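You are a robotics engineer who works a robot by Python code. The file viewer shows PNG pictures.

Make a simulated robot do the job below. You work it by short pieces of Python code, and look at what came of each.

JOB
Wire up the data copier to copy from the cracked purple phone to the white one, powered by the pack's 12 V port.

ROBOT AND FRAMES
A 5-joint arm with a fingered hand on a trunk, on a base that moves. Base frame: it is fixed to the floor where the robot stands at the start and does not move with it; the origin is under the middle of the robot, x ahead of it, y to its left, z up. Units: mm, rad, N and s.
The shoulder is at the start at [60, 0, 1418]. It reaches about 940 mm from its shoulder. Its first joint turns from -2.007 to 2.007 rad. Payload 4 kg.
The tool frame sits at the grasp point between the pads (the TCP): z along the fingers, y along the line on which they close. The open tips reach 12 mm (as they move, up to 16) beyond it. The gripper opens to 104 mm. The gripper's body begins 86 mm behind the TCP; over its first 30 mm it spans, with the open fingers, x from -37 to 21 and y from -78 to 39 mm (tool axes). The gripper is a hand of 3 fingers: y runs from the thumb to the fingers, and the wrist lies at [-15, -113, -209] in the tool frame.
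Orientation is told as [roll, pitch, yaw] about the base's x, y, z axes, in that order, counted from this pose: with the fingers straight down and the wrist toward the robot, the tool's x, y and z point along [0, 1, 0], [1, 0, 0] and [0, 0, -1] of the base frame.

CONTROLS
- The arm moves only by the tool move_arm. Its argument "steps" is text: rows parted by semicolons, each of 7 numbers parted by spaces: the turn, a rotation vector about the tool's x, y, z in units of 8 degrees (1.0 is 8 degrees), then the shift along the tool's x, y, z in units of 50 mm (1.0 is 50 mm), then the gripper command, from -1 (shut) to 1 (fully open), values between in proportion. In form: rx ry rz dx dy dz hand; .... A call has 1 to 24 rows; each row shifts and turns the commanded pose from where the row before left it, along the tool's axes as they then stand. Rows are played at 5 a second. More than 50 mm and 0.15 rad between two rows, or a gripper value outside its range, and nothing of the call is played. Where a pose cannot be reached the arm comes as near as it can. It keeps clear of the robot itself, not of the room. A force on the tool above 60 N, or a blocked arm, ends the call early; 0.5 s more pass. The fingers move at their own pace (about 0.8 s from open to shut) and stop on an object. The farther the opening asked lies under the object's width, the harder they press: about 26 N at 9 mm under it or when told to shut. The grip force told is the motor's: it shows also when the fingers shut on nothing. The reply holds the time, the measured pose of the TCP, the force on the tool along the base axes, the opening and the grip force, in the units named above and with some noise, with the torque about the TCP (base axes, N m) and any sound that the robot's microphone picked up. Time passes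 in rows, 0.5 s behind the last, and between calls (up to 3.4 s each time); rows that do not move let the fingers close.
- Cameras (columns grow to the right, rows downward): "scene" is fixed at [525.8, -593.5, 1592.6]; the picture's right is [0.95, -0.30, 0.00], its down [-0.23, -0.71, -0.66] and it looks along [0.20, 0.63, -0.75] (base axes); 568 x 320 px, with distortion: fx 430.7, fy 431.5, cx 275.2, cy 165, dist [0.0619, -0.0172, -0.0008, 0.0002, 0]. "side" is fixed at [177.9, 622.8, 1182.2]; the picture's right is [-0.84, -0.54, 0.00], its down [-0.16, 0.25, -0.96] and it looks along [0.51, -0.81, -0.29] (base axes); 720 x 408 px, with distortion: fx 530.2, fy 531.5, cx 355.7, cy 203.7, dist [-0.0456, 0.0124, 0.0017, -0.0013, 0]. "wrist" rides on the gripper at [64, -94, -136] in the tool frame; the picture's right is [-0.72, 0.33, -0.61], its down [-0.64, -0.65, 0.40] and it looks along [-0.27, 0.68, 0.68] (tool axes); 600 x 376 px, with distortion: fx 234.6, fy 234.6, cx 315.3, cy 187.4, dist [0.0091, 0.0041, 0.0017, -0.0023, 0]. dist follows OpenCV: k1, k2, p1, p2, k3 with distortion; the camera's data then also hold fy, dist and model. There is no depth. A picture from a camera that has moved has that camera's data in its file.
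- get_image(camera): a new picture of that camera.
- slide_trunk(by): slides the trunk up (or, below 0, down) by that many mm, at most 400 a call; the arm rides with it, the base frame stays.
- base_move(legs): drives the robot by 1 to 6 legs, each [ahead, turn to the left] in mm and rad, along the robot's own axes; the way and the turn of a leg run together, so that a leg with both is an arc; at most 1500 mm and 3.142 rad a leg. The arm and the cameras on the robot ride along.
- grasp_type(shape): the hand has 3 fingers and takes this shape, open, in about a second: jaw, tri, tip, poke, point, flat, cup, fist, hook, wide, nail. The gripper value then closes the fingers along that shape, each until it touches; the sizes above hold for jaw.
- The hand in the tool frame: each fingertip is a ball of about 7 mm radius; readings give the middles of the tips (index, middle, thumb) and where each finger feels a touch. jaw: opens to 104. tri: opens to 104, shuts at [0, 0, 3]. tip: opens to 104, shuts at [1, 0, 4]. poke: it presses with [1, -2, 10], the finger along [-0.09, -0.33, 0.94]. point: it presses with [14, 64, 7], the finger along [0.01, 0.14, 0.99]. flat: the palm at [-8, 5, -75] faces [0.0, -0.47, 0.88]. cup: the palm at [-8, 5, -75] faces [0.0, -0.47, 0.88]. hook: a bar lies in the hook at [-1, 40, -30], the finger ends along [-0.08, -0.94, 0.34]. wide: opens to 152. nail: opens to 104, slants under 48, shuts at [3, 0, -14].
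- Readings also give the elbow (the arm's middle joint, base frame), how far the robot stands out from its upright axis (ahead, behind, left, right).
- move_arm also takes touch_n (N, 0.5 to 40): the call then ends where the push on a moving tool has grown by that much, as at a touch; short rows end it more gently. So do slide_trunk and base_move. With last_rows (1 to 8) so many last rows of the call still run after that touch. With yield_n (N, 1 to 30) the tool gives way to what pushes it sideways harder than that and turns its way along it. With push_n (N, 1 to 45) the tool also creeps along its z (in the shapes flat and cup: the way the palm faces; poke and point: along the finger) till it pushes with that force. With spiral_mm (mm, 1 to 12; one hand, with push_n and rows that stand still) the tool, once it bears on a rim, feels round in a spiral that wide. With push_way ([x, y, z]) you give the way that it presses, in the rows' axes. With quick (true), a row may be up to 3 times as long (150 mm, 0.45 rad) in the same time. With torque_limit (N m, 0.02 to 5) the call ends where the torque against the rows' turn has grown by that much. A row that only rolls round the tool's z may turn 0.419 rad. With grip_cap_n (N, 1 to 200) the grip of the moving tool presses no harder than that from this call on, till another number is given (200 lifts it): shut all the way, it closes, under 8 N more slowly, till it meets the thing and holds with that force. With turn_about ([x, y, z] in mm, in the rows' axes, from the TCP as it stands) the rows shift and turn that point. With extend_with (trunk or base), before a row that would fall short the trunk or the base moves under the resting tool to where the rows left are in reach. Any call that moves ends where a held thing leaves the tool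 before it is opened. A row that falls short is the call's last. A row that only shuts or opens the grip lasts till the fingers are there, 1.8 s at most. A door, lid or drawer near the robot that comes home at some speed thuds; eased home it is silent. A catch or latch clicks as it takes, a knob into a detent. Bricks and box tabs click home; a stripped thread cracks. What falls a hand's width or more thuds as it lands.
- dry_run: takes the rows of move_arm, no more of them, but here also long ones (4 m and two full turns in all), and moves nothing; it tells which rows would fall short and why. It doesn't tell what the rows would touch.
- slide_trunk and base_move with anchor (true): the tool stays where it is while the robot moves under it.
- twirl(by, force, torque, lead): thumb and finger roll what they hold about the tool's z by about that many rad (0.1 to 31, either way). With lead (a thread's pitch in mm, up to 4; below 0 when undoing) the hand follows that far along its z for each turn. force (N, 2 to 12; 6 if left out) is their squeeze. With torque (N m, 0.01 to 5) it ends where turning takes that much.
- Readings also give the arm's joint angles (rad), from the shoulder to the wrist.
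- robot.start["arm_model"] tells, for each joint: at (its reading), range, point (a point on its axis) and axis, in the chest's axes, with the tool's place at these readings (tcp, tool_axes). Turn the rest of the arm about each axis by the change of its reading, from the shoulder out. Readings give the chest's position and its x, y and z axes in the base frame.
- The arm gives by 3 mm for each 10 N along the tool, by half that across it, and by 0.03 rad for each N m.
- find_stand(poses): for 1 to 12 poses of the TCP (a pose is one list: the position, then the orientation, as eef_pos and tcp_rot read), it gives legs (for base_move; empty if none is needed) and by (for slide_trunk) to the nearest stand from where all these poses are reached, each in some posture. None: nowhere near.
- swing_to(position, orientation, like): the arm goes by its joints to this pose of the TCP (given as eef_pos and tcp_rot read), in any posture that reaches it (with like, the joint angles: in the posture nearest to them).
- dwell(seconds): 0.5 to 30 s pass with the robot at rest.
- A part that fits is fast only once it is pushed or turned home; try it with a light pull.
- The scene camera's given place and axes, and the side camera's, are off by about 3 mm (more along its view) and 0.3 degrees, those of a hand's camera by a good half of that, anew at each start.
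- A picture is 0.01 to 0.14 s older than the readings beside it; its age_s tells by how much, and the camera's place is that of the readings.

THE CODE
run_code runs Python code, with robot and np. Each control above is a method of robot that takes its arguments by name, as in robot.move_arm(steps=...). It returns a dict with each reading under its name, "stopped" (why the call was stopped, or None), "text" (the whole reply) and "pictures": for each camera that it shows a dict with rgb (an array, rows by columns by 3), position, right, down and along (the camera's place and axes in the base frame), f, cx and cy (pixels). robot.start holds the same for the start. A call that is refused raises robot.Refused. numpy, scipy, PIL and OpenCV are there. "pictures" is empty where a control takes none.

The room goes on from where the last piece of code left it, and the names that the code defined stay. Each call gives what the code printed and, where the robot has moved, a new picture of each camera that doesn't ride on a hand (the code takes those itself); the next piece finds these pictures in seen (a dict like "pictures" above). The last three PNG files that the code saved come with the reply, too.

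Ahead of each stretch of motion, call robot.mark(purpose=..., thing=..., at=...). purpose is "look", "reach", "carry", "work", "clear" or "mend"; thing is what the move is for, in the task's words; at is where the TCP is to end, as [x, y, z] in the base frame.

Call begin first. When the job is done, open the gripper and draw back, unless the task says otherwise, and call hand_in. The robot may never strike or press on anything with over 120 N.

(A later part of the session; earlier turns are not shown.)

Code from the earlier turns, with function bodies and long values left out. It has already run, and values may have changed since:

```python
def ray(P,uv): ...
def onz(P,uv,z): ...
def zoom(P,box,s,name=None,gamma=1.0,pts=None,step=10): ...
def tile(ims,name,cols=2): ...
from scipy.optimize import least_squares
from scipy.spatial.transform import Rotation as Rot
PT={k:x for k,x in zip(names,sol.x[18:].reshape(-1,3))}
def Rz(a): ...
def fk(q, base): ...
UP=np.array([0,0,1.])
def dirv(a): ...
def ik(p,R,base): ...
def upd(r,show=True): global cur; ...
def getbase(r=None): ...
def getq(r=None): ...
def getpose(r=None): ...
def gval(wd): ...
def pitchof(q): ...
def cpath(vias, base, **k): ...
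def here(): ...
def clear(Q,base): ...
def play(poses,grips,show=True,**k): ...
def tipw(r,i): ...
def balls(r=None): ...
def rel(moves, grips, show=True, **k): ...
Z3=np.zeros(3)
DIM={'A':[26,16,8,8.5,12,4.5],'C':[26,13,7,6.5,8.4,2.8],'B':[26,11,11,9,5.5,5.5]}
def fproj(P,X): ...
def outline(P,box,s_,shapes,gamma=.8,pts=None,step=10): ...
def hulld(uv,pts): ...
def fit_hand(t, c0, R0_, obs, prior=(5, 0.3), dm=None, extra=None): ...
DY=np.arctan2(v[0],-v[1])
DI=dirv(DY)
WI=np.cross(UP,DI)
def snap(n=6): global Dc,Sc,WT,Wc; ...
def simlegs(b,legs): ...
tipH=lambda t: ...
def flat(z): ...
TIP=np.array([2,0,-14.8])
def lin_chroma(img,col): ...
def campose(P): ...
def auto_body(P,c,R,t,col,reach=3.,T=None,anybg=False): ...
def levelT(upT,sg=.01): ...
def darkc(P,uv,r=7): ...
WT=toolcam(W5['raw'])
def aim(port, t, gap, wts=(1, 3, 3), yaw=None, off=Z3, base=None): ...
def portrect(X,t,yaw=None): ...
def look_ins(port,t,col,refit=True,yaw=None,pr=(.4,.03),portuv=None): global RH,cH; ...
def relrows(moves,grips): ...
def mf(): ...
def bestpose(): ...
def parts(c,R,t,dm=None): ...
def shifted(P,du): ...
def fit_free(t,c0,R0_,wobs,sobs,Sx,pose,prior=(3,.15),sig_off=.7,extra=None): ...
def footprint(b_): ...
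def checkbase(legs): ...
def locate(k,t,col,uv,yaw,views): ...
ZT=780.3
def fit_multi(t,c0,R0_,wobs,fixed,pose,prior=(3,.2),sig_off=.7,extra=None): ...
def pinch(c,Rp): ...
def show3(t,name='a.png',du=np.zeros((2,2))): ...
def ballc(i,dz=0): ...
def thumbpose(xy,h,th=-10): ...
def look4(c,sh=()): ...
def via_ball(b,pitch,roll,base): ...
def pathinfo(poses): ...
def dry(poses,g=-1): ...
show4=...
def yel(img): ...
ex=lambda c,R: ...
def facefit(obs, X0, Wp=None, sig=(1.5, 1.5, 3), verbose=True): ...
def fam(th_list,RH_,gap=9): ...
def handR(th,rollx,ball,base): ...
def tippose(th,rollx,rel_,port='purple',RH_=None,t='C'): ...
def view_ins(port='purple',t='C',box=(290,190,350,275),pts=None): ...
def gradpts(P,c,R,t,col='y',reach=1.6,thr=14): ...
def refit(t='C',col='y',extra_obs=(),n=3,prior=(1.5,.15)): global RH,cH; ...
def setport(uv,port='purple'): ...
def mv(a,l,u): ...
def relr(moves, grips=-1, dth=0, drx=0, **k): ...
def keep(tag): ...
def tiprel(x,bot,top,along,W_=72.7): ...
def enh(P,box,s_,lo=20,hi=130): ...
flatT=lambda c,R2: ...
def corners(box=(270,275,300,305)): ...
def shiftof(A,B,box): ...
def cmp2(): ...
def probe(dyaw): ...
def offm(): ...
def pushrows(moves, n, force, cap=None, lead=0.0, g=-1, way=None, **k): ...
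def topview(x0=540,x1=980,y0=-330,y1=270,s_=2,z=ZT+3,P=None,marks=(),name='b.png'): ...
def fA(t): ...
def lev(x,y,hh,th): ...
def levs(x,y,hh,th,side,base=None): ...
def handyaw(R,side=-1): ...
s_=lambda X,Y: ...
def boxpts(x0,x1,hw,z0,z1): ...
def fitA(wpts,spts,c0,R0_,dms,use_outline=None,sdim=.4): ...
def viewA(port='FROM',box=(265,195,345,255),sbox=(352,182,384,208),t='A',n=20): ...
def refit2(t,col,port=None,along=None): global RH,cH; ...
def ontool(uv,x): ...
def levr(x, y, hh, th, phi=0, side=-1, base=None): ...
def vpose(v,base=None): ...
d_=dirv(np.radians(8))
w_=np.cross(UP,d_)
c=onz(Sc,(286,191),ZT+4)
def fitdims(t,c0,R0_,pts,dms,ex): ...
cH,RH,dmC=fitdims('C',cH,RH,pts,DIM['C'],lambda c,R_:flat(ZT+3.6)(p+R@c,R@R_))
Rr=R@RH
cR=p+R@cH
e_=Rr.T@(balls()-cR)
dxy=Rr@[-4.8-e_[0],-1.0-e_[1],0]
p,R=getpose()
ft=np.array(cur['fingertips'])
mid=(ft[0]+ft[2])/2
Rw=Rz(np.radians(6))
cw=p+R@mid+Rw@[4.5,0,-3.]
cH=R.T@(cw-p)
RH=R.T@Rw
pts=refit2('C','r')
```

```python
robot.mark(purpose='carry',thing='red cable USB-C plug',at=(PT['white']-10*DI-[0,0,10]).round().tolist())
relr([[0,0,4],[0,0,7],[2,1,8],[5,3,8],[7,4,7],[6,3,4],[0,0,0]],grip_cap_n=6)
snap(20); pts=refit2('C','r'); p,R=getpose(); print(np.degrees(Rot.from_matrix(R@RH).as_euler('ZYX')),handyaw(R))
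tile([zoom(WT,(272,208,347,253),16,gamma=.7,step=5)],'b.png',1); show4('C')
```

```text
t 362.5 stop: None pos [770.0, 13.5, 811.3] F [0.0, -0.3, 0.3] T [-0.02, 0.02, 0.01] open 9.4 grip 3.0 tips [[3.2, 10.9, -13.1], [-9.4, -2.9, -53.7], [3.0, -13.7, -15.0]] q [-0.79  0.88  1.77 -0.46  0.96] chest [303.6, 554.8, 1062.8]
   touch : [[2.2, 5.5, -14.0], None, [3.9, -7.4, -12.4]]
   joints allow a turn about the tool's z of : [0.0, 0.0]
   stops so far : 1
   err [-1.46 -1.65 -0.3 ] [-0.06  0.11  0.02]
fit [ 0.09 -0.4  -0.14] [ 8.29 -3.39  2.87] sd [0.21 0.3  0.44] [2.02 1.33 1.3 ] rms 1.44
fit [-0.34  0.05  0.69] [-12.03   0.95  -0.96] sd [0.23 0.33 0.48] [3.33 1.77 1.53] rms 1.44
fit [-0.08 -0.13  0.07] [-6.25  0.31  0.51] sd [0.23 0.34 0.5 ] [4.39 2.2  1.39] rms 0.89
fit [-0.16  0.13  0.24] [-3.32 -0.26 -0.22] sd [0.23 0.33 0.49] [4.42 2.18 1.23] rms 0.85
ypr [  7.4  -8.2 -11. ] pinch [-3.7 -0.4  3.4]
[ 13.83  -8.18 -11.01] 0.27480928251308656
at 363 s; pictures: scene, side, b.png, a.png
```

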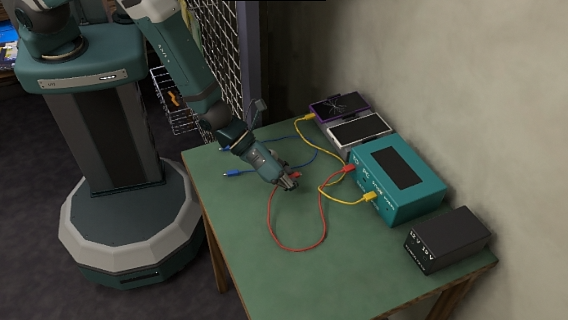

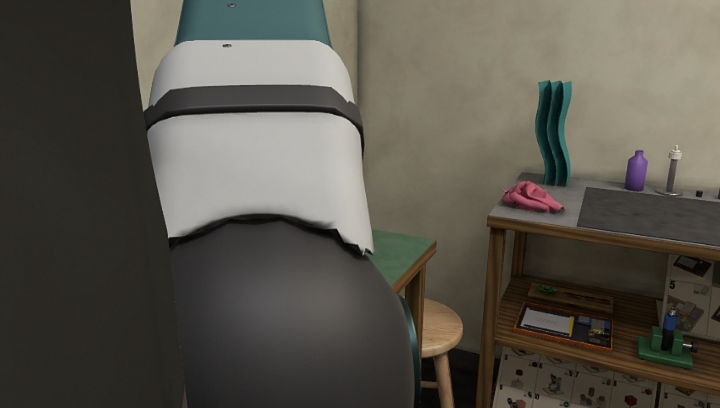

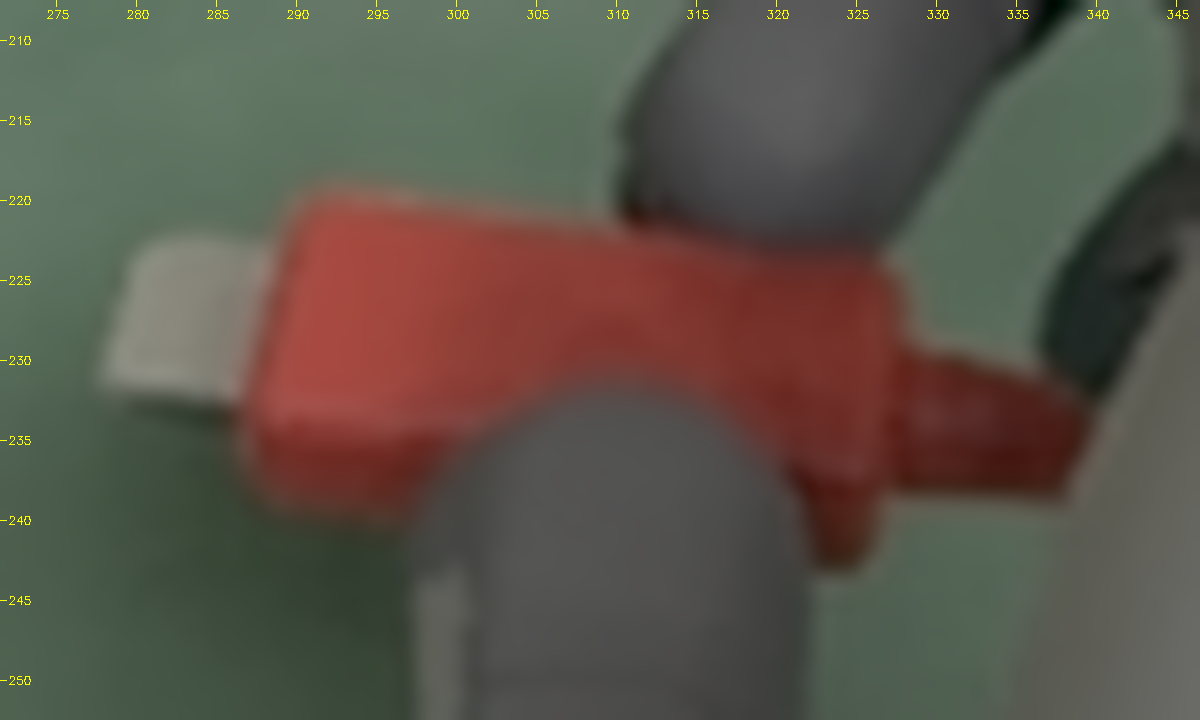

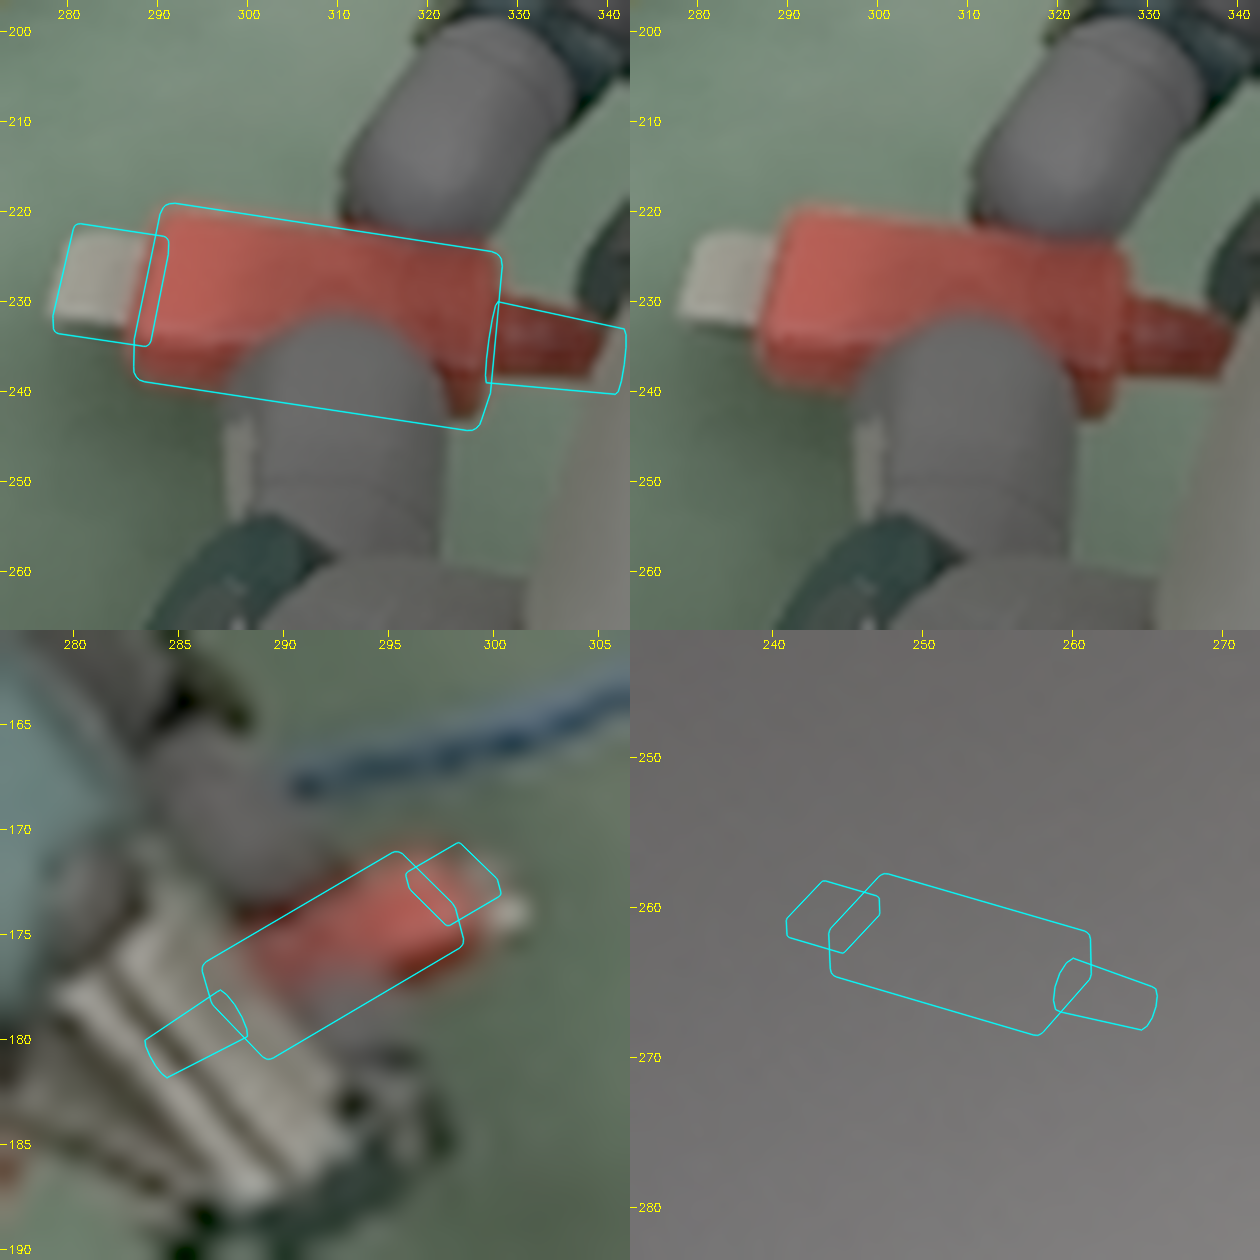

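```python
def fitK(t,wpts,spts,c0,R0_,dms,soff=1.2,port=None):
    p,R=getpose(); ft=np.array(cur['fingertips']); mid=(ft[0]+ft[2])/2
    def f(x):
        c=c0+x[:3]; Rr_=R0_@Rot.from_rotvec(x[3:6]).as_matrix(); L,Wd,H,l,w_,h=np.array(dms)+x[6:12]
        def K(k):
            X={'m':L/2+l,'b':L/2-.2,'r':-L/2+.2}[k[0]]; ww,hh=(w_/2,h/2) if k[0]=='m' else (Wd/2-.2,H/2-.2)
            return c+Rr_@[X,ww*(1 if k[2]=='L' else -1),hh*(1 if k[1]=='T' else -1)]
        r=list(x[:3]/6)+list(x[3:6]/.3)+list(x[6:12]/np.array([.6,.3,.3,.4,.2,.2]))+list(x[12:15]/soff)+[Rr_[:,1]@(c-mid)/.7]
        for k,uv in wpts.items(): r+=list((fproj(WT,K(k)[None])[0]-uv)/.45)
        for k,uv in spts.items(): r+=list((fproj(Sc,(p+R@K(k)+x[12:15])[None])[0]-uv)/.5)
        return np.array(r)
    so=least_squares(f,np.zeros(15),x_scale=np.r_[1,1,1,.05,.05,.05,np.ones(9)*.3]); x=so.x; sd=np.sqrt(np.diag(np.linalg.inv(so.jac.T@so.jac)))
    c=c0+x[:3]; Rr_=R0_@Rot.from_rotvec(x[3:6]).as_matrix(); dm=np.array(dms)+x[6:12]
    print('ypr(port)',np.degrees(Rot.from_matrix(Rz(DY).T@R@Rr_).as_euler('ZYX')).round(1),'sd rpy',np.degrees(sd[3:6]).round(1),'dims',dm.round(1),'pinch',(Rr_.T@(mid-c)).round(1),'soff',x[12:].round(1),'rms',np.sqrt((so.fun**2).mean()).round(2))
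    return c,Rr_,list(dm)
wp={'bTR':(290.3,219.3),'bTL':(286.6,233.0),'bBL':(287.0,238.6),'rTR':(327.8,223.3),'rTL':(326.3,237.3),'rBL':(325.5,243.5),'mTR':(279.8,222.2),'mTL':(277.6,231.0)}
sp_={'bTL':(296,170.8),'bTR':(299.3,174.2),'mTR':(301.3,173.6)}
c1,R1,dm1=fitK('C',wp,{},cH,RH,DIM['C']); c2,R2,dm2=fitK('C',wp,sp_,cH,RH,DIM['C'])
cH,RH,DIM['C']=c2,R2,dm2
b=getbase()
for legs in([[0,0]],[[-40,.05]],[[-55,.1]],[[-70,.1]]):
    bb=simlegs(b,legs)[-1]
    for wts in((1,1,3),(1,1.5,2)):
        pa_,Ra_,e_=aim('white','C',-6.5,wts,base=bb); q,_=ik(pa_,Ra_,bb); print(legs,np.round(bb,2),wts,e_.round(1),'handyaw',round(handyaw(Ra_),1),'wrist',fk(q,bb)[2][3].round(),'post',clear(q[None],bb)[0],'hand after',fk(getq(),bb)[0].round())
```

```text
ypr(port) [ 6.5 -3.5  2.2] sd rpy [2.2 1.8 1.1] dims [26.9 12.6  6.8  6.6  8.3  2.8] pinch [-4.2  0.1  2.3] soff [0. 0. 0.] rms 0.32
ypr(port) [ 6.2 -3.   2.1] sd rpy [2.2 1.6 1. ] dims [27.  12.6  6.9  6.7  8.4  2.8] pinch [-4.3  0.3  2.6] soff [ 0.7 -0.4 -0.1] rms 0.4
[[0, 0]] [ 303.6   554.8    -1.64 1062.8 ] (1, 1, 3) [ 0.7 -1.3 19.2] handyaw 13.3 wrist [723. 173. 957.] post 22 hand after [771.  14. 812.]
[[0, 0]] [ 303.6   554.8    -1.64 1062.8 ] (1, 1.5, 2) [ 1.7 -5.3 16.5] handyaw 10.5 wrist [720. 176. 950.] post 22 hand after [771.  14. 812.]
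[[-40, 0.05]] [ 305.24  594.76   -1.59 1062.8 ] (1, 1, 3) [ 0.6 -1.1 16.7] handyaw 10.8 wrist [727. 181. 957.] post 11 hand after [799.  78. 812.]
[[-40, 0.05]] [ 305.24  594.76   -1.59 1062.8 ] (1, 1.5, 2) [ 1.5 -4.7 14.3] handyaw 8.3 wrist [724. 184. 951.] post 10 hand after [799.  78. 812.]
[[-55, 0.1]] [ 304.48  609.77   -1.54 1062.8 ] (1, 1, 3) [ 0.6 -1.1 15.8] handyaw 9.9 wrist [728. 184. 957.] post 7 hand after [823. 118. 812.]
[[-55, 0.1]] [ 304.48  609.77   -1.54 1062.8 ] (1, 1.5, 2) [ 1.4 -4.4 13.5] handyaw 7.5 wrist [725. 187. 951.] post 6 hand after [823. 118. 812.]
[[-70, 0.1]] [ 304.72  624.76   -1.54 1062.8 ] (1, 1, 3) [ 0.6 -1.  14.9] handyaw 9.1 wrist [730. 187. 957.] post 3 hand after [824. 133. 812.]
[[-70, 0.1]] [ 304.72  624.76   -1.54 1062.8 ] (1, 1.5, 2) [ 1.3 -4.2 12.8] handyaw 6.8 wrist [727. 190. 951.] post 2 hand after [824. 133. 812.]
at 363 s; pictures: none, as the robot has not moved
```

```python
base=getbase(); WTS=(1,1.2,2.1)
pa_,Ra_,e_=aim('white','C',12,WTS,off=-2.5*WI); print(e_); qa,_=ik(pa_,Ra_,base); h=here()
poses,Q=cpath([h,(h[0]*.45+pa_*.55+[-8,8,3],h[1]*.45+pitchof(qa)*.55,h[2]*.45+qa[4]*.55),(pa_,pitchof(qa),qa[4])],base,vmax=13); print(len(poses),clear(Q,base))
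if dry(poses):
    play(poses+[poses[-1]]*2,-1)
    snap(24); p,R=getpose(); print((Rz(DY).T@(p+R@tipH('C')-PT['white'])).round(1))
    fc=np.array([PT['white']+a*36.3*WI+b_*4.6*UP for a in(-1,1) for b_ in(-1,1)])
    tile([outline(WT,(215,160,345,290),5,list(parts(cH,RH,'C'))+[(portrect(PT['white'],'C')-p)@R,(fc-p)@R],gamma=.7,step=10),zoom(WT,(245,205,295,255),13,gamma=.7,step=5),zoom(WT,(215,160,345,290),5,gamma=.7,step=10),zoom(Sc,(312,124,348,160),18,gamma=.7,step=2)],'a.png',2); topview()
```

```text
[ 1.44 -3.25 16.6 ]
12 (32, 'lim', array([0.99, 1.19, 0.78, 1.54, 2.04]))
dry ok
t 365.4 stop: None pos [878.5, 85.3, 815.5] F [-0.2, 0.1, 0.6] T [-0.02, 0.0, -0.02] open 9.4 grip 2.6 tips [[3.2, 10.9, -13.1], [-9.4, -2.9, -53.7], [3.0, -13.7, -15.0]] q [-0.97  0.94  1.63 -0.39  0.97] chest [303.6, 554.8, 1062.8]
   mean force : [-0.06, 0.02, 0.17]
   touch : [[1.6, 5.7, -14.2], None, [4.3, -7.5, -14.2]]
   joints allow a turn about the tool's z of : [0.0, 0.0]
   stops so far : 1
   err [1.72 0.11 1.72] [ 0.28 -0.23 -0.07]
[-10.3  -2.7   1.8]
at 365 s; pictures: scene, side, a.png, b.png
```

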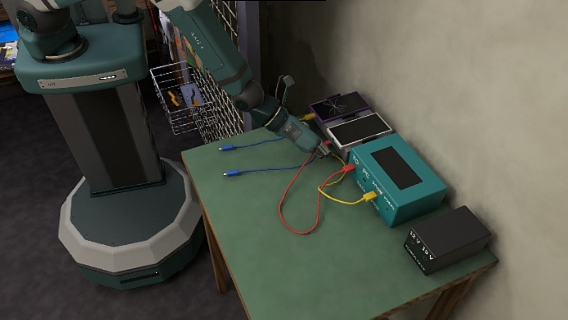

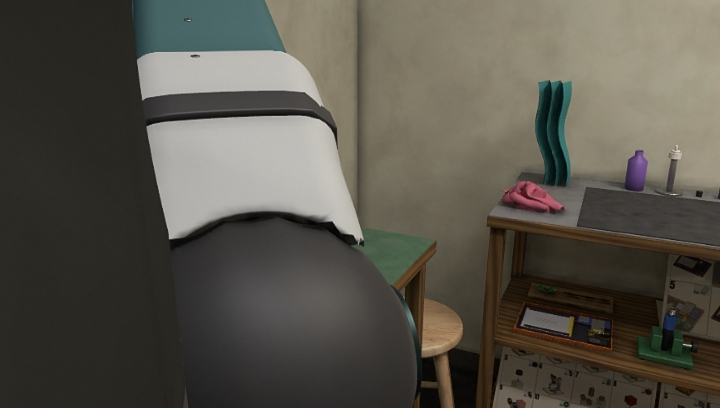

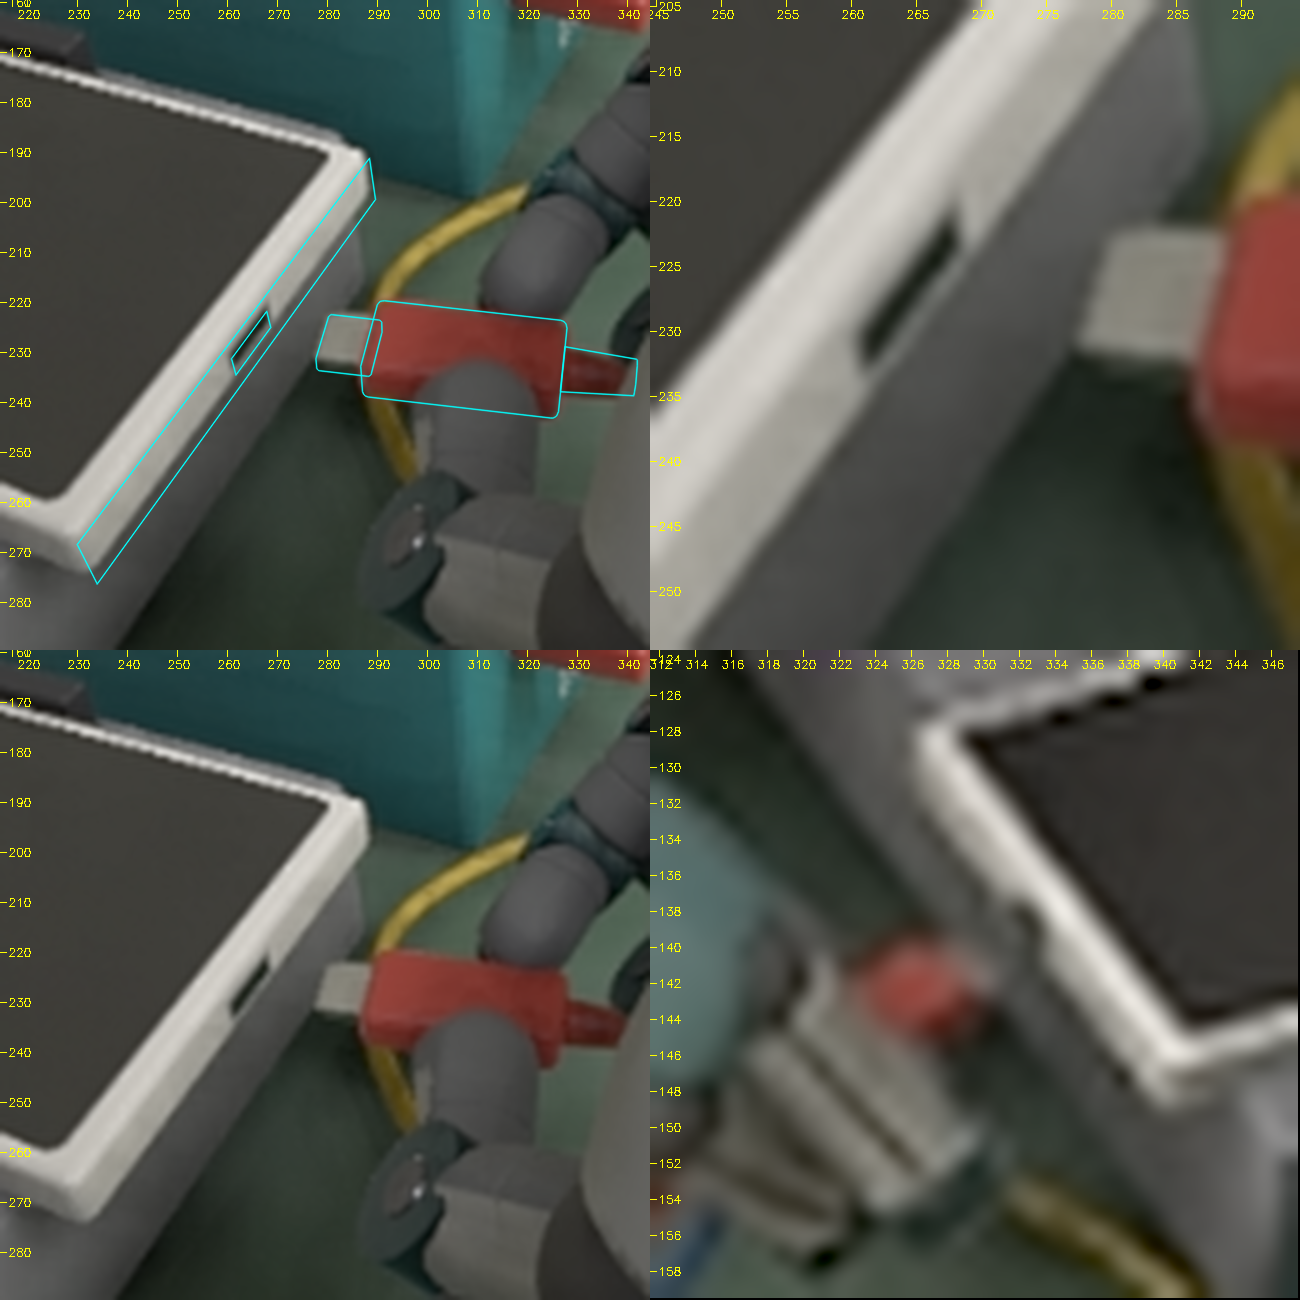

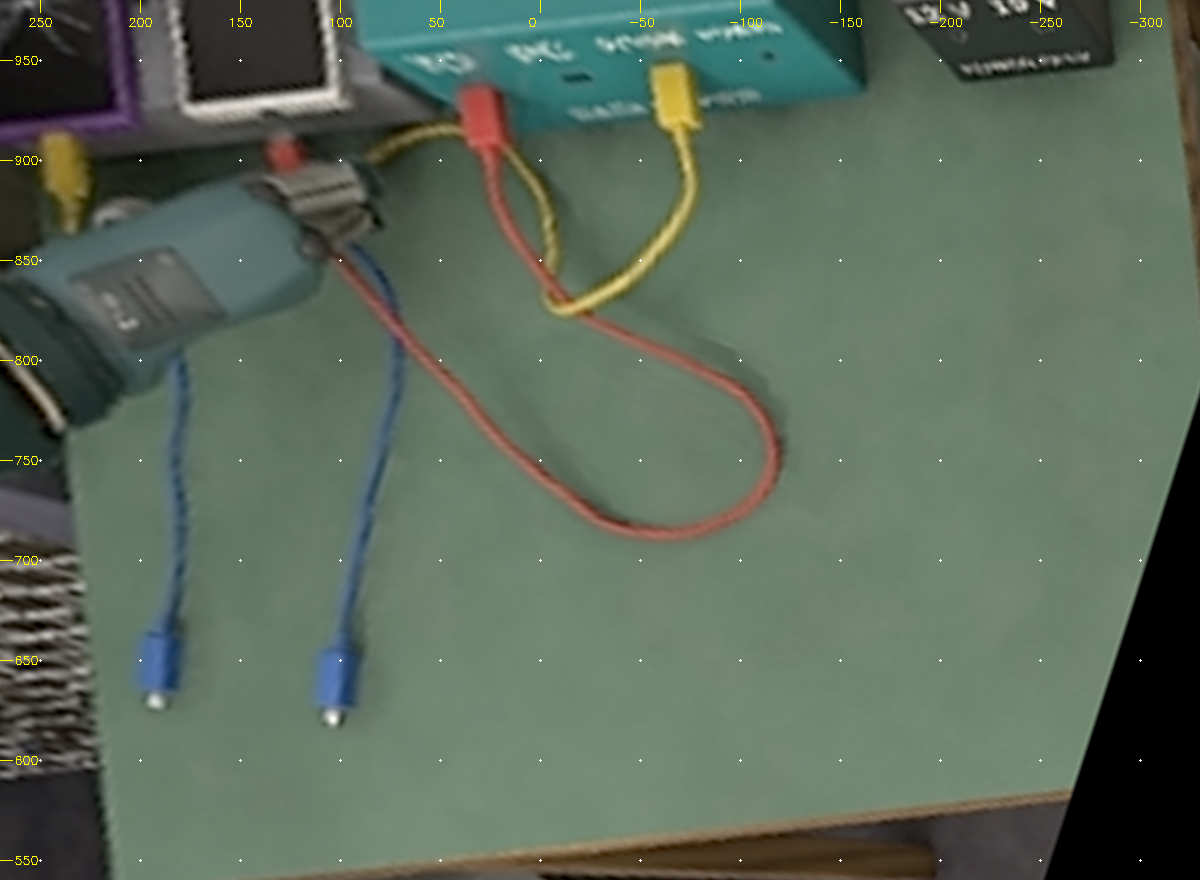

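```python
def triport(uP,uS):
    p,R=getpose(); o1,d1=ray(WT,np.array(uP,float)); o1=p+R@o1; d1=R@d1; o2,d2=ray(Sc,np.array(uS,float))
    t_=np.linalg.lstsq(np.array([d1,-d2]).T,o2-o1,rcond=None)[0]; return o1+t_[0]*d1,o2+t_[1]*d2
Xw,Xs=triport((264.6,226.9),(332.2,138.3)); print(Xw,Xs,PT['white'])
p,R=getpose(); print('tip rel',(Rz(DY).T@(p+R@tipH('C')-Xw)).round(1))
o,d_=ray(WT,np.array([264.6,226.9])); print('view dir (port axes)',Rz(DY).T@R@d_, 'scene dir',Rz(DY).T@ray(Sc,(332.2,138.3))[1])
fc=np.array([Xw+a*36.3*WI+b_*4.6*UP for a in(-1,1) for b_ in(-1,1)])
tile([outline(WT,(272,208,347,253),9,parts(cH,RH,'C'),gamma=.7,step=5),zoom(WT,(272,208,347,253),9,gamma=.7,step=5),outline(Sc,(318,132,340,150),28,[X@R.T+p+Xs-Xw for X in parts(cH,RH,'C')]+[portrect(Xs,'C')],gamma=.7,step=2),zoom(Sc,(318,132,340,150),28,gamma=.7,step=2)],'a.png',2)
tile([outline(WT,(220,180,300,285),8,[(fc-p)@R,(portrect(Xw,'C')-p)@R],gamma=.9,step=5)],'b.png',1)
```

```text
[903.62  98.82 826.15] [902.42  98.67 825.43] [903.74  98.86 824.96]
tip rel [-10.2  -2.6   0.6]
view dir (port axes) [ 0.46 -0.48 -0.75] scene dir [ 0.41  0.59 -0.7 ]
at 365 s; pictures: a.png, b.png
```

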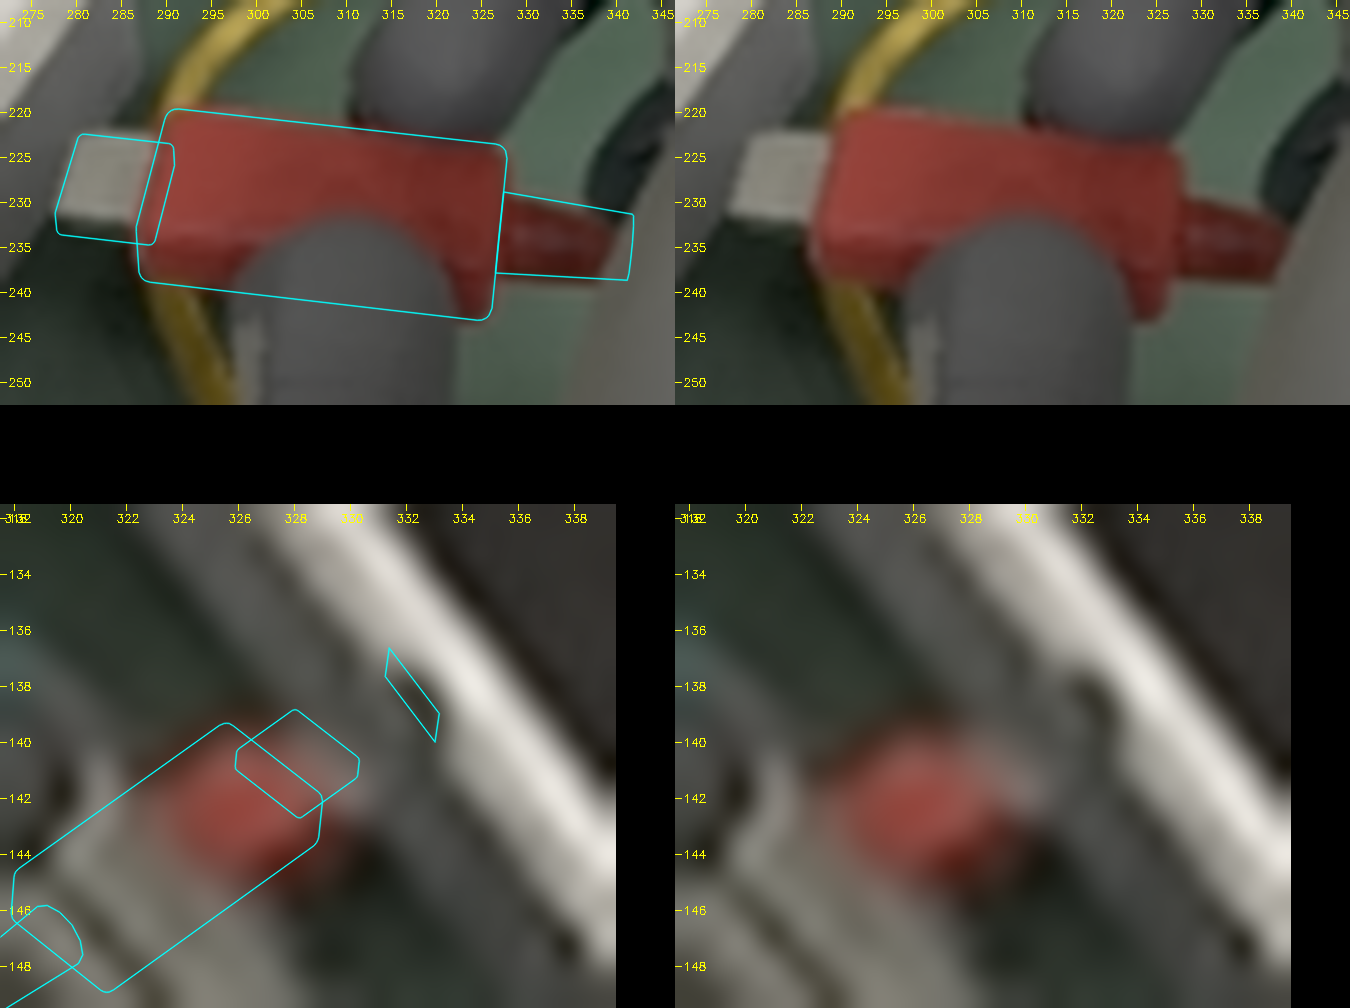

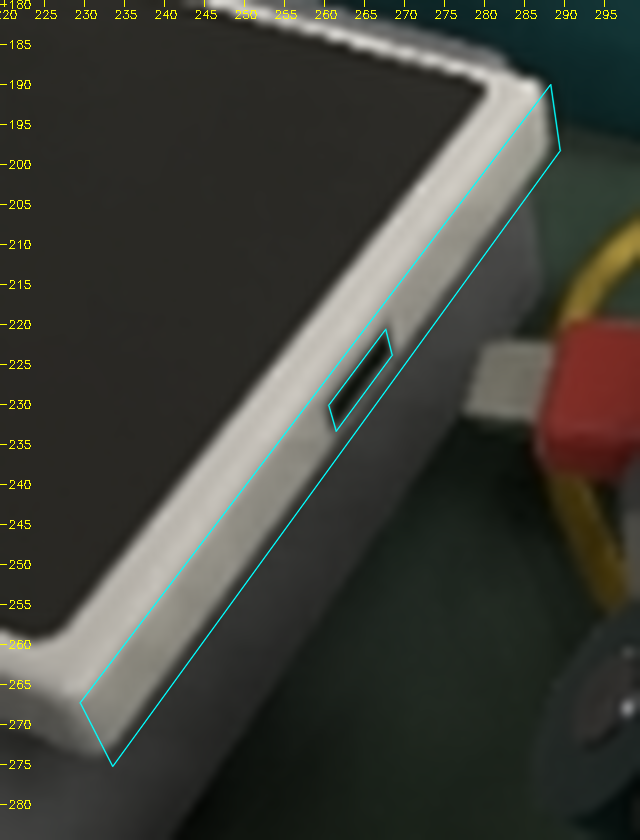

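```python
PT['white']=Xw.copy()
robot.mark(purpose='work',thing='red cable USB-C plug into the white phone',at=(getpose()[0]+16*DI).round().tolist())
pushrows([[2.4,1.2,-.1],[2.4,1.0,-.1],[1.6,.3,0]],3,None)
def viewC(port='white',box=(262,208,337,253),sbox=(320,130,342,148),t='C',n=24,zb=(264,214,296,242)):
    snap(n); p,R=getpose(); print('tip',(Rz(DY).T@(p+R@tipH(t)-PT[port])).round(1),'F',mf().round(1),'ball',(Rz(DY).T@(p+R@TIP-PT[port])).round(1))
    tile([outline(WT,box,8.5,list(parts(cH,RH,t))+[(portrect(PT[port],t)-p)@R],gamma=.7,step=5),zoom(WT,box,8.5,gamma=.7,step=5),zoom(WT,zb,19,gamma=.9,step=2),zoom(Sc,sbox,28,gamma=.7,step=2)],'a.png',2)
viewC()
```

```text
off -0.42
t 366.7 stop: None pos [882.4, 88.9, 814.7] F [-0.3, -0.2, -1.1] T [0.01, 0.0, 0.01] open 9.4 grip 2.5 tips [[3.2, 10.9, -13.1], [-9.4, -2.9, -53.7], [3.0, -13.7, -15.0]] q [-0.98  0.94  1.62 -0.39  0.97] chest [303.6, 554.7, 1062.8]
   mean force : [-0.12, 0.03, -0.16]
   touch : [[2.2, 6.0, -13.3], None, [3.7, -8.4, -14.1]]
   joints allow a turn about the tool's z of : [0.0, 0.0]
   stops so far : 1
tip [-6.   0.6 -0.1] F [-0.1  0.  -0.2] ball [-30.8  -7.8   0.8]
at 367 s; pictures: scene, side, a.png
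```

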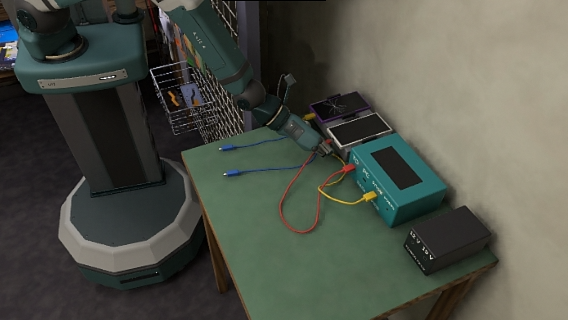

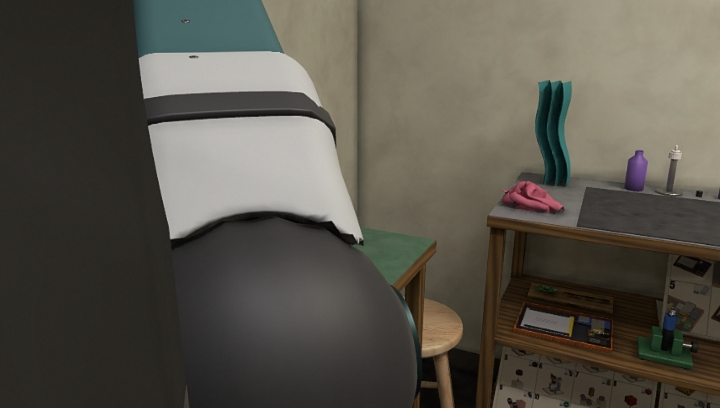

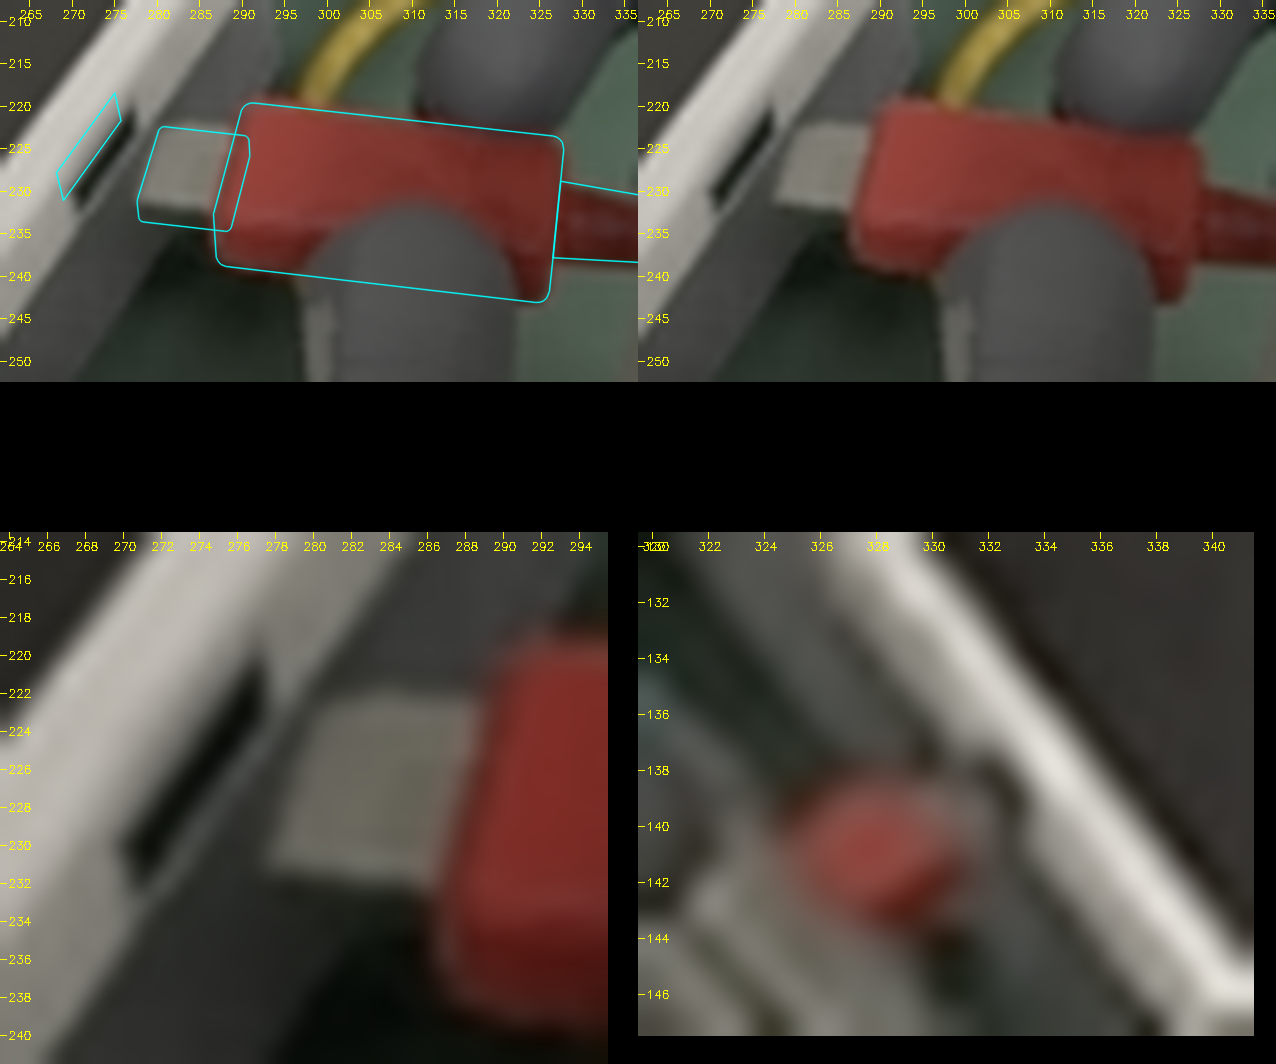

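```python
def tipfrom(uv,along,t='C'):
    p,R=getpose(); M=R.T@Rz(DY); tp=tipH(t)
    return least_squares(lambda v:fproj(WT,(tp-M@[along,v[0],v[1]])[None])[0]-uv,[0,0.]).x.round(2)
for a in(-5,-4.5,-4,-3.5,-3): print(a,tipfrom(np.array([273.8,226.2]),a))
print('before',[(a,tipfrom(np.array([264.6,226.9]),a)) for a in(-11,-10.2,-9.5)])
Xw,Xs=triport((273.8,226.2),(332.2,138.3)); p,R=getpose(); print(Xw,Xs,(Rz(DY).T@(p+R@tipH('C')-Xw)).round(1))
M=R.T@Rz(DY); X0=tipH('C'); print([ (fproj(WT,(X0+M@e)[None])-fproj(WT,X0[None])).round(2) for e in np.eye(3)],[ (fproj(Sc,(Xs+Rz(DY)@e)[None])-fproj(Sc,Xs[None])).round(2) for e in np.eye(3)])
tile([outline(Sc,(320,130,342,148),28,[X@R.T+p+Xs-Xw for X in parts(cH,RH,'C')]+[portrect(Xs,'C')],gamma=.7,step=2),enh(Sc,(320,130,342,148),28,30,140)],'a.png',2)
```

```text
-5 [0.93 1.6 ]
-4.5 [0.36 0.71]
-4 [-0.22 -0.17]
-3.5 [-0.79 -1.05]
-3 [-1.36 -1.93]
before [(-11, array([-1.85,  1.94])), (-10.2, array([-2.67,  0.63])), (-9.5, array([-3.39, -0.51]))]
[902.24  98.76 825.16] [902.48  98.79 825.31] [-4.6  0.5  0.9]
[array([[-1.24, -0.42]]), array([[-0.73,  1.06]]), array([[-0.19, -0.91]])] [array([[ 0.35, -0.12]]), array([[-0.19, -0.26]]), array([[ 0.04, -0.28]])]
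at 367 s; pictures: a.png
```

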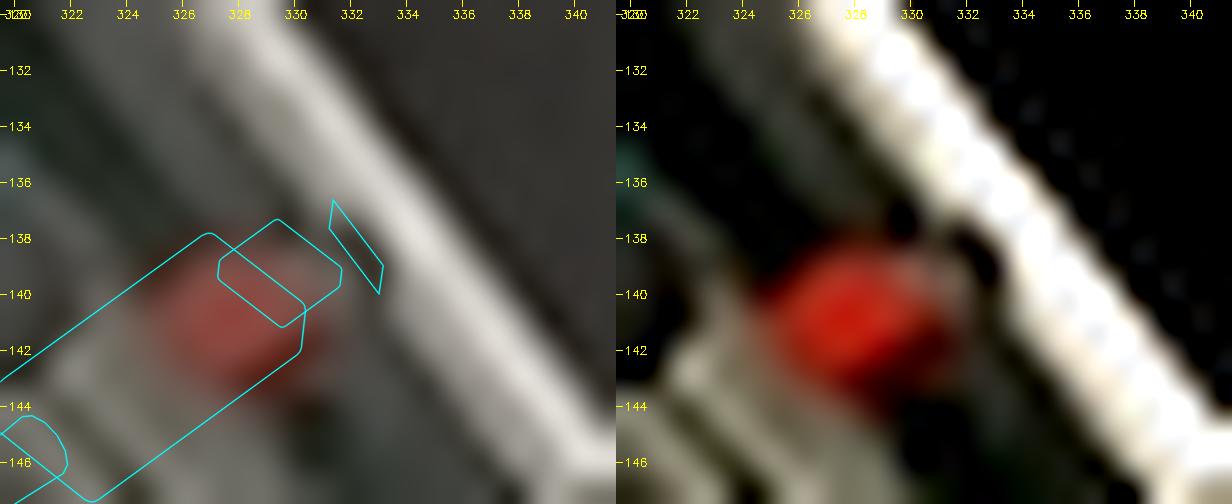

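```python
p,R=getpose(); PT['white']=p+R@tipH('C')-Rz(DY)@np.array([-4.1,-.1,0])
pushrows([[1,0,0]]*9,0,None,touch_n=2.0)
viewC()
```

```text
off 0.05
t 368.9 stop: stopped in row 8: the force on the tool changed by as much as was asked; the commanded pose now lies on the row's line, as far along as the tool got pos [889.7, 90.8, 815.0] F [-0.3, 1.0, -0.4] T [0.01, -0.01, 0.04] open 9.5 grip 3.7 tips [[3.2, 10.9, -13.1], [-9.4, -2.9, -53.7], [3.0, -13.7, -15.0]] q [-0.98  0.95  1.61 -0.38  0.96] chest [303.6, 554.8, 1062.8]
   touch : [[2.3, 6.4, -14.6], None, [4.7, -7.0, -13.0]]
   joints allow a turn about the tool's z of : [0.0, 0.0]
   stops so far : 1
   stopped in row 8 : the force on the tool changed by as much as was asked; the commanded pose now lies on the row's line, as far along as the tool got
tip [3.3 1.2 0.2] F [-0.2  1.  -0.4] ball [-21.4  -7.4   1.2]
at 369 s; pictures: scene, side, a.png
```

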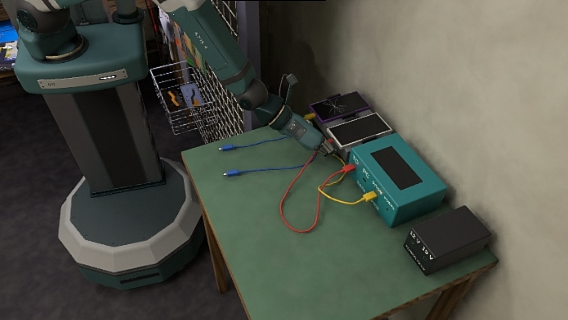

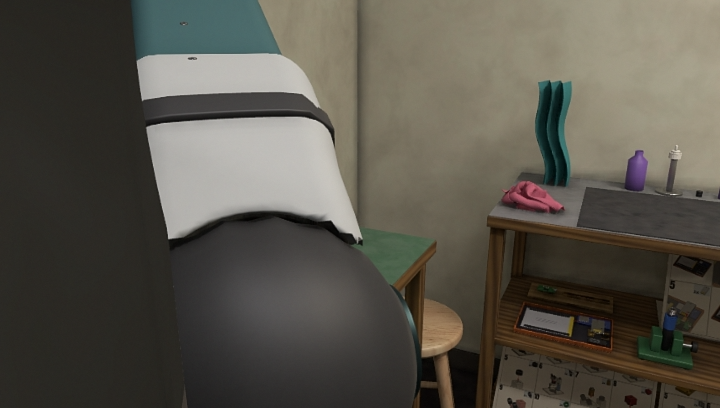

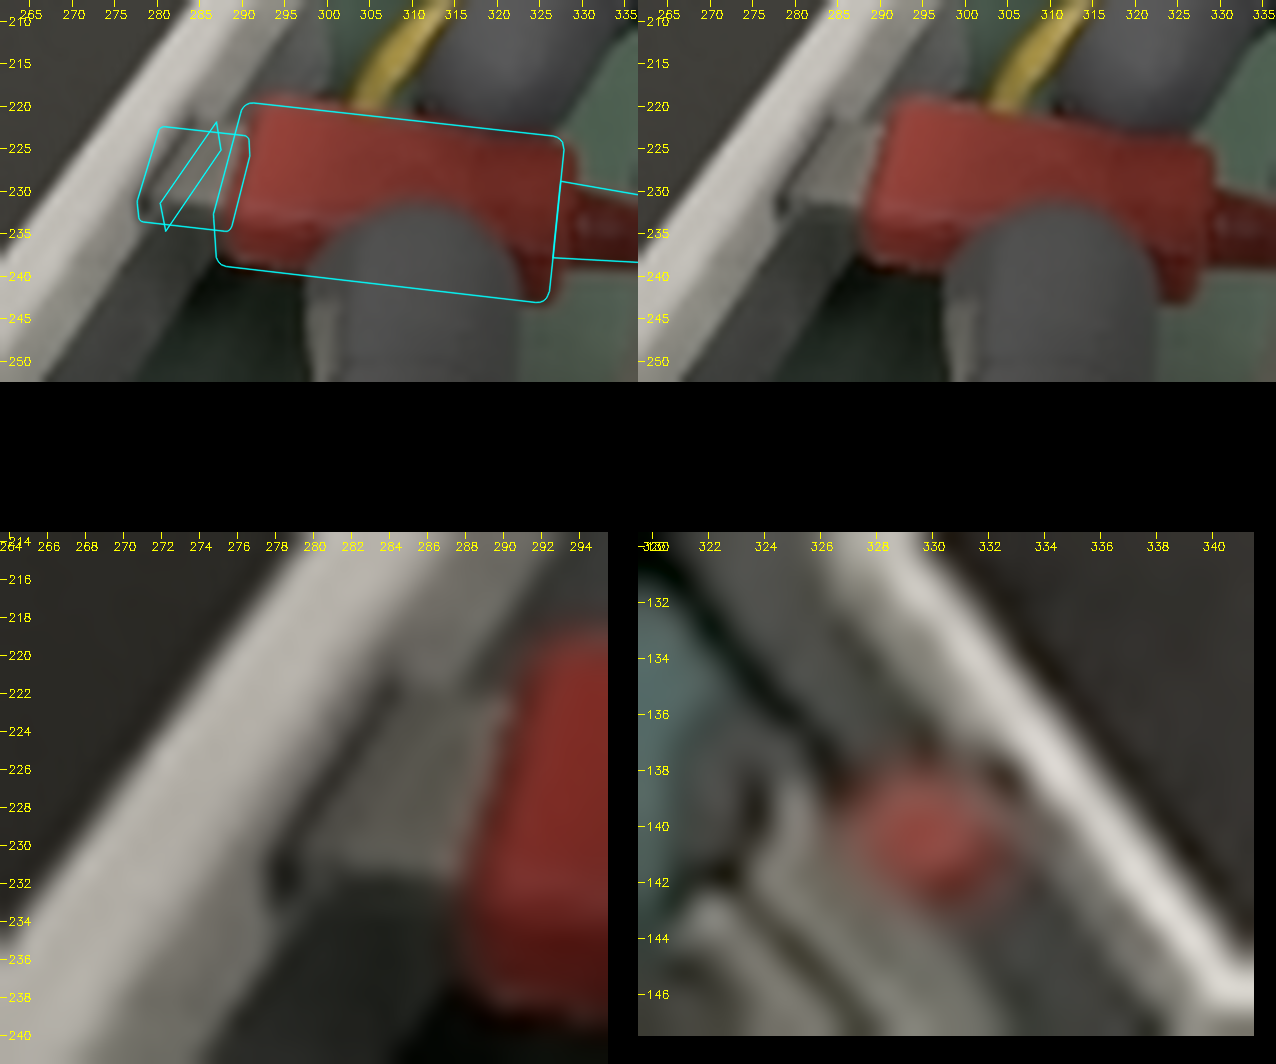

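```python
pushrows([[0,.8,.1],[0,1,.15],[0,1,.15],[0,1.1,.15],[0,1.1,.15],[0,1,.1]],3,2.8,cap=9)
viewC()
```

```text
off -0.09
t 370.8 stop: None pos [890.2, 94.9, 816.7] F [-2.6, -0.7, -0.7] T [0.01, -0.05, 0.04] open 8.1 grip 9.3 tips [[3.5, 10.2, -12.4], [-9.1, -1.6, -58.0], [3.5, -12.5, -16.2]] q [-0.99  0.94  1.61 -0.38  0.97] chest [303.4, 554.7, 1062.8]
   mean force : [-2.41, -1.1, -0.2]
   touch : [[2.2, 5.0, -11.1], None, [1.1, -8.2, -11.8]]
   joints allow a turn about the tool's z of : [0.0, 0.0]
   stops so far : 1
tip [4.3 5.2 1.9] F [-2.5 -0.8 -0.2] ball [-20.4  -3.5   2.9]
at 371 s; pictures: scene, side, a.png
```

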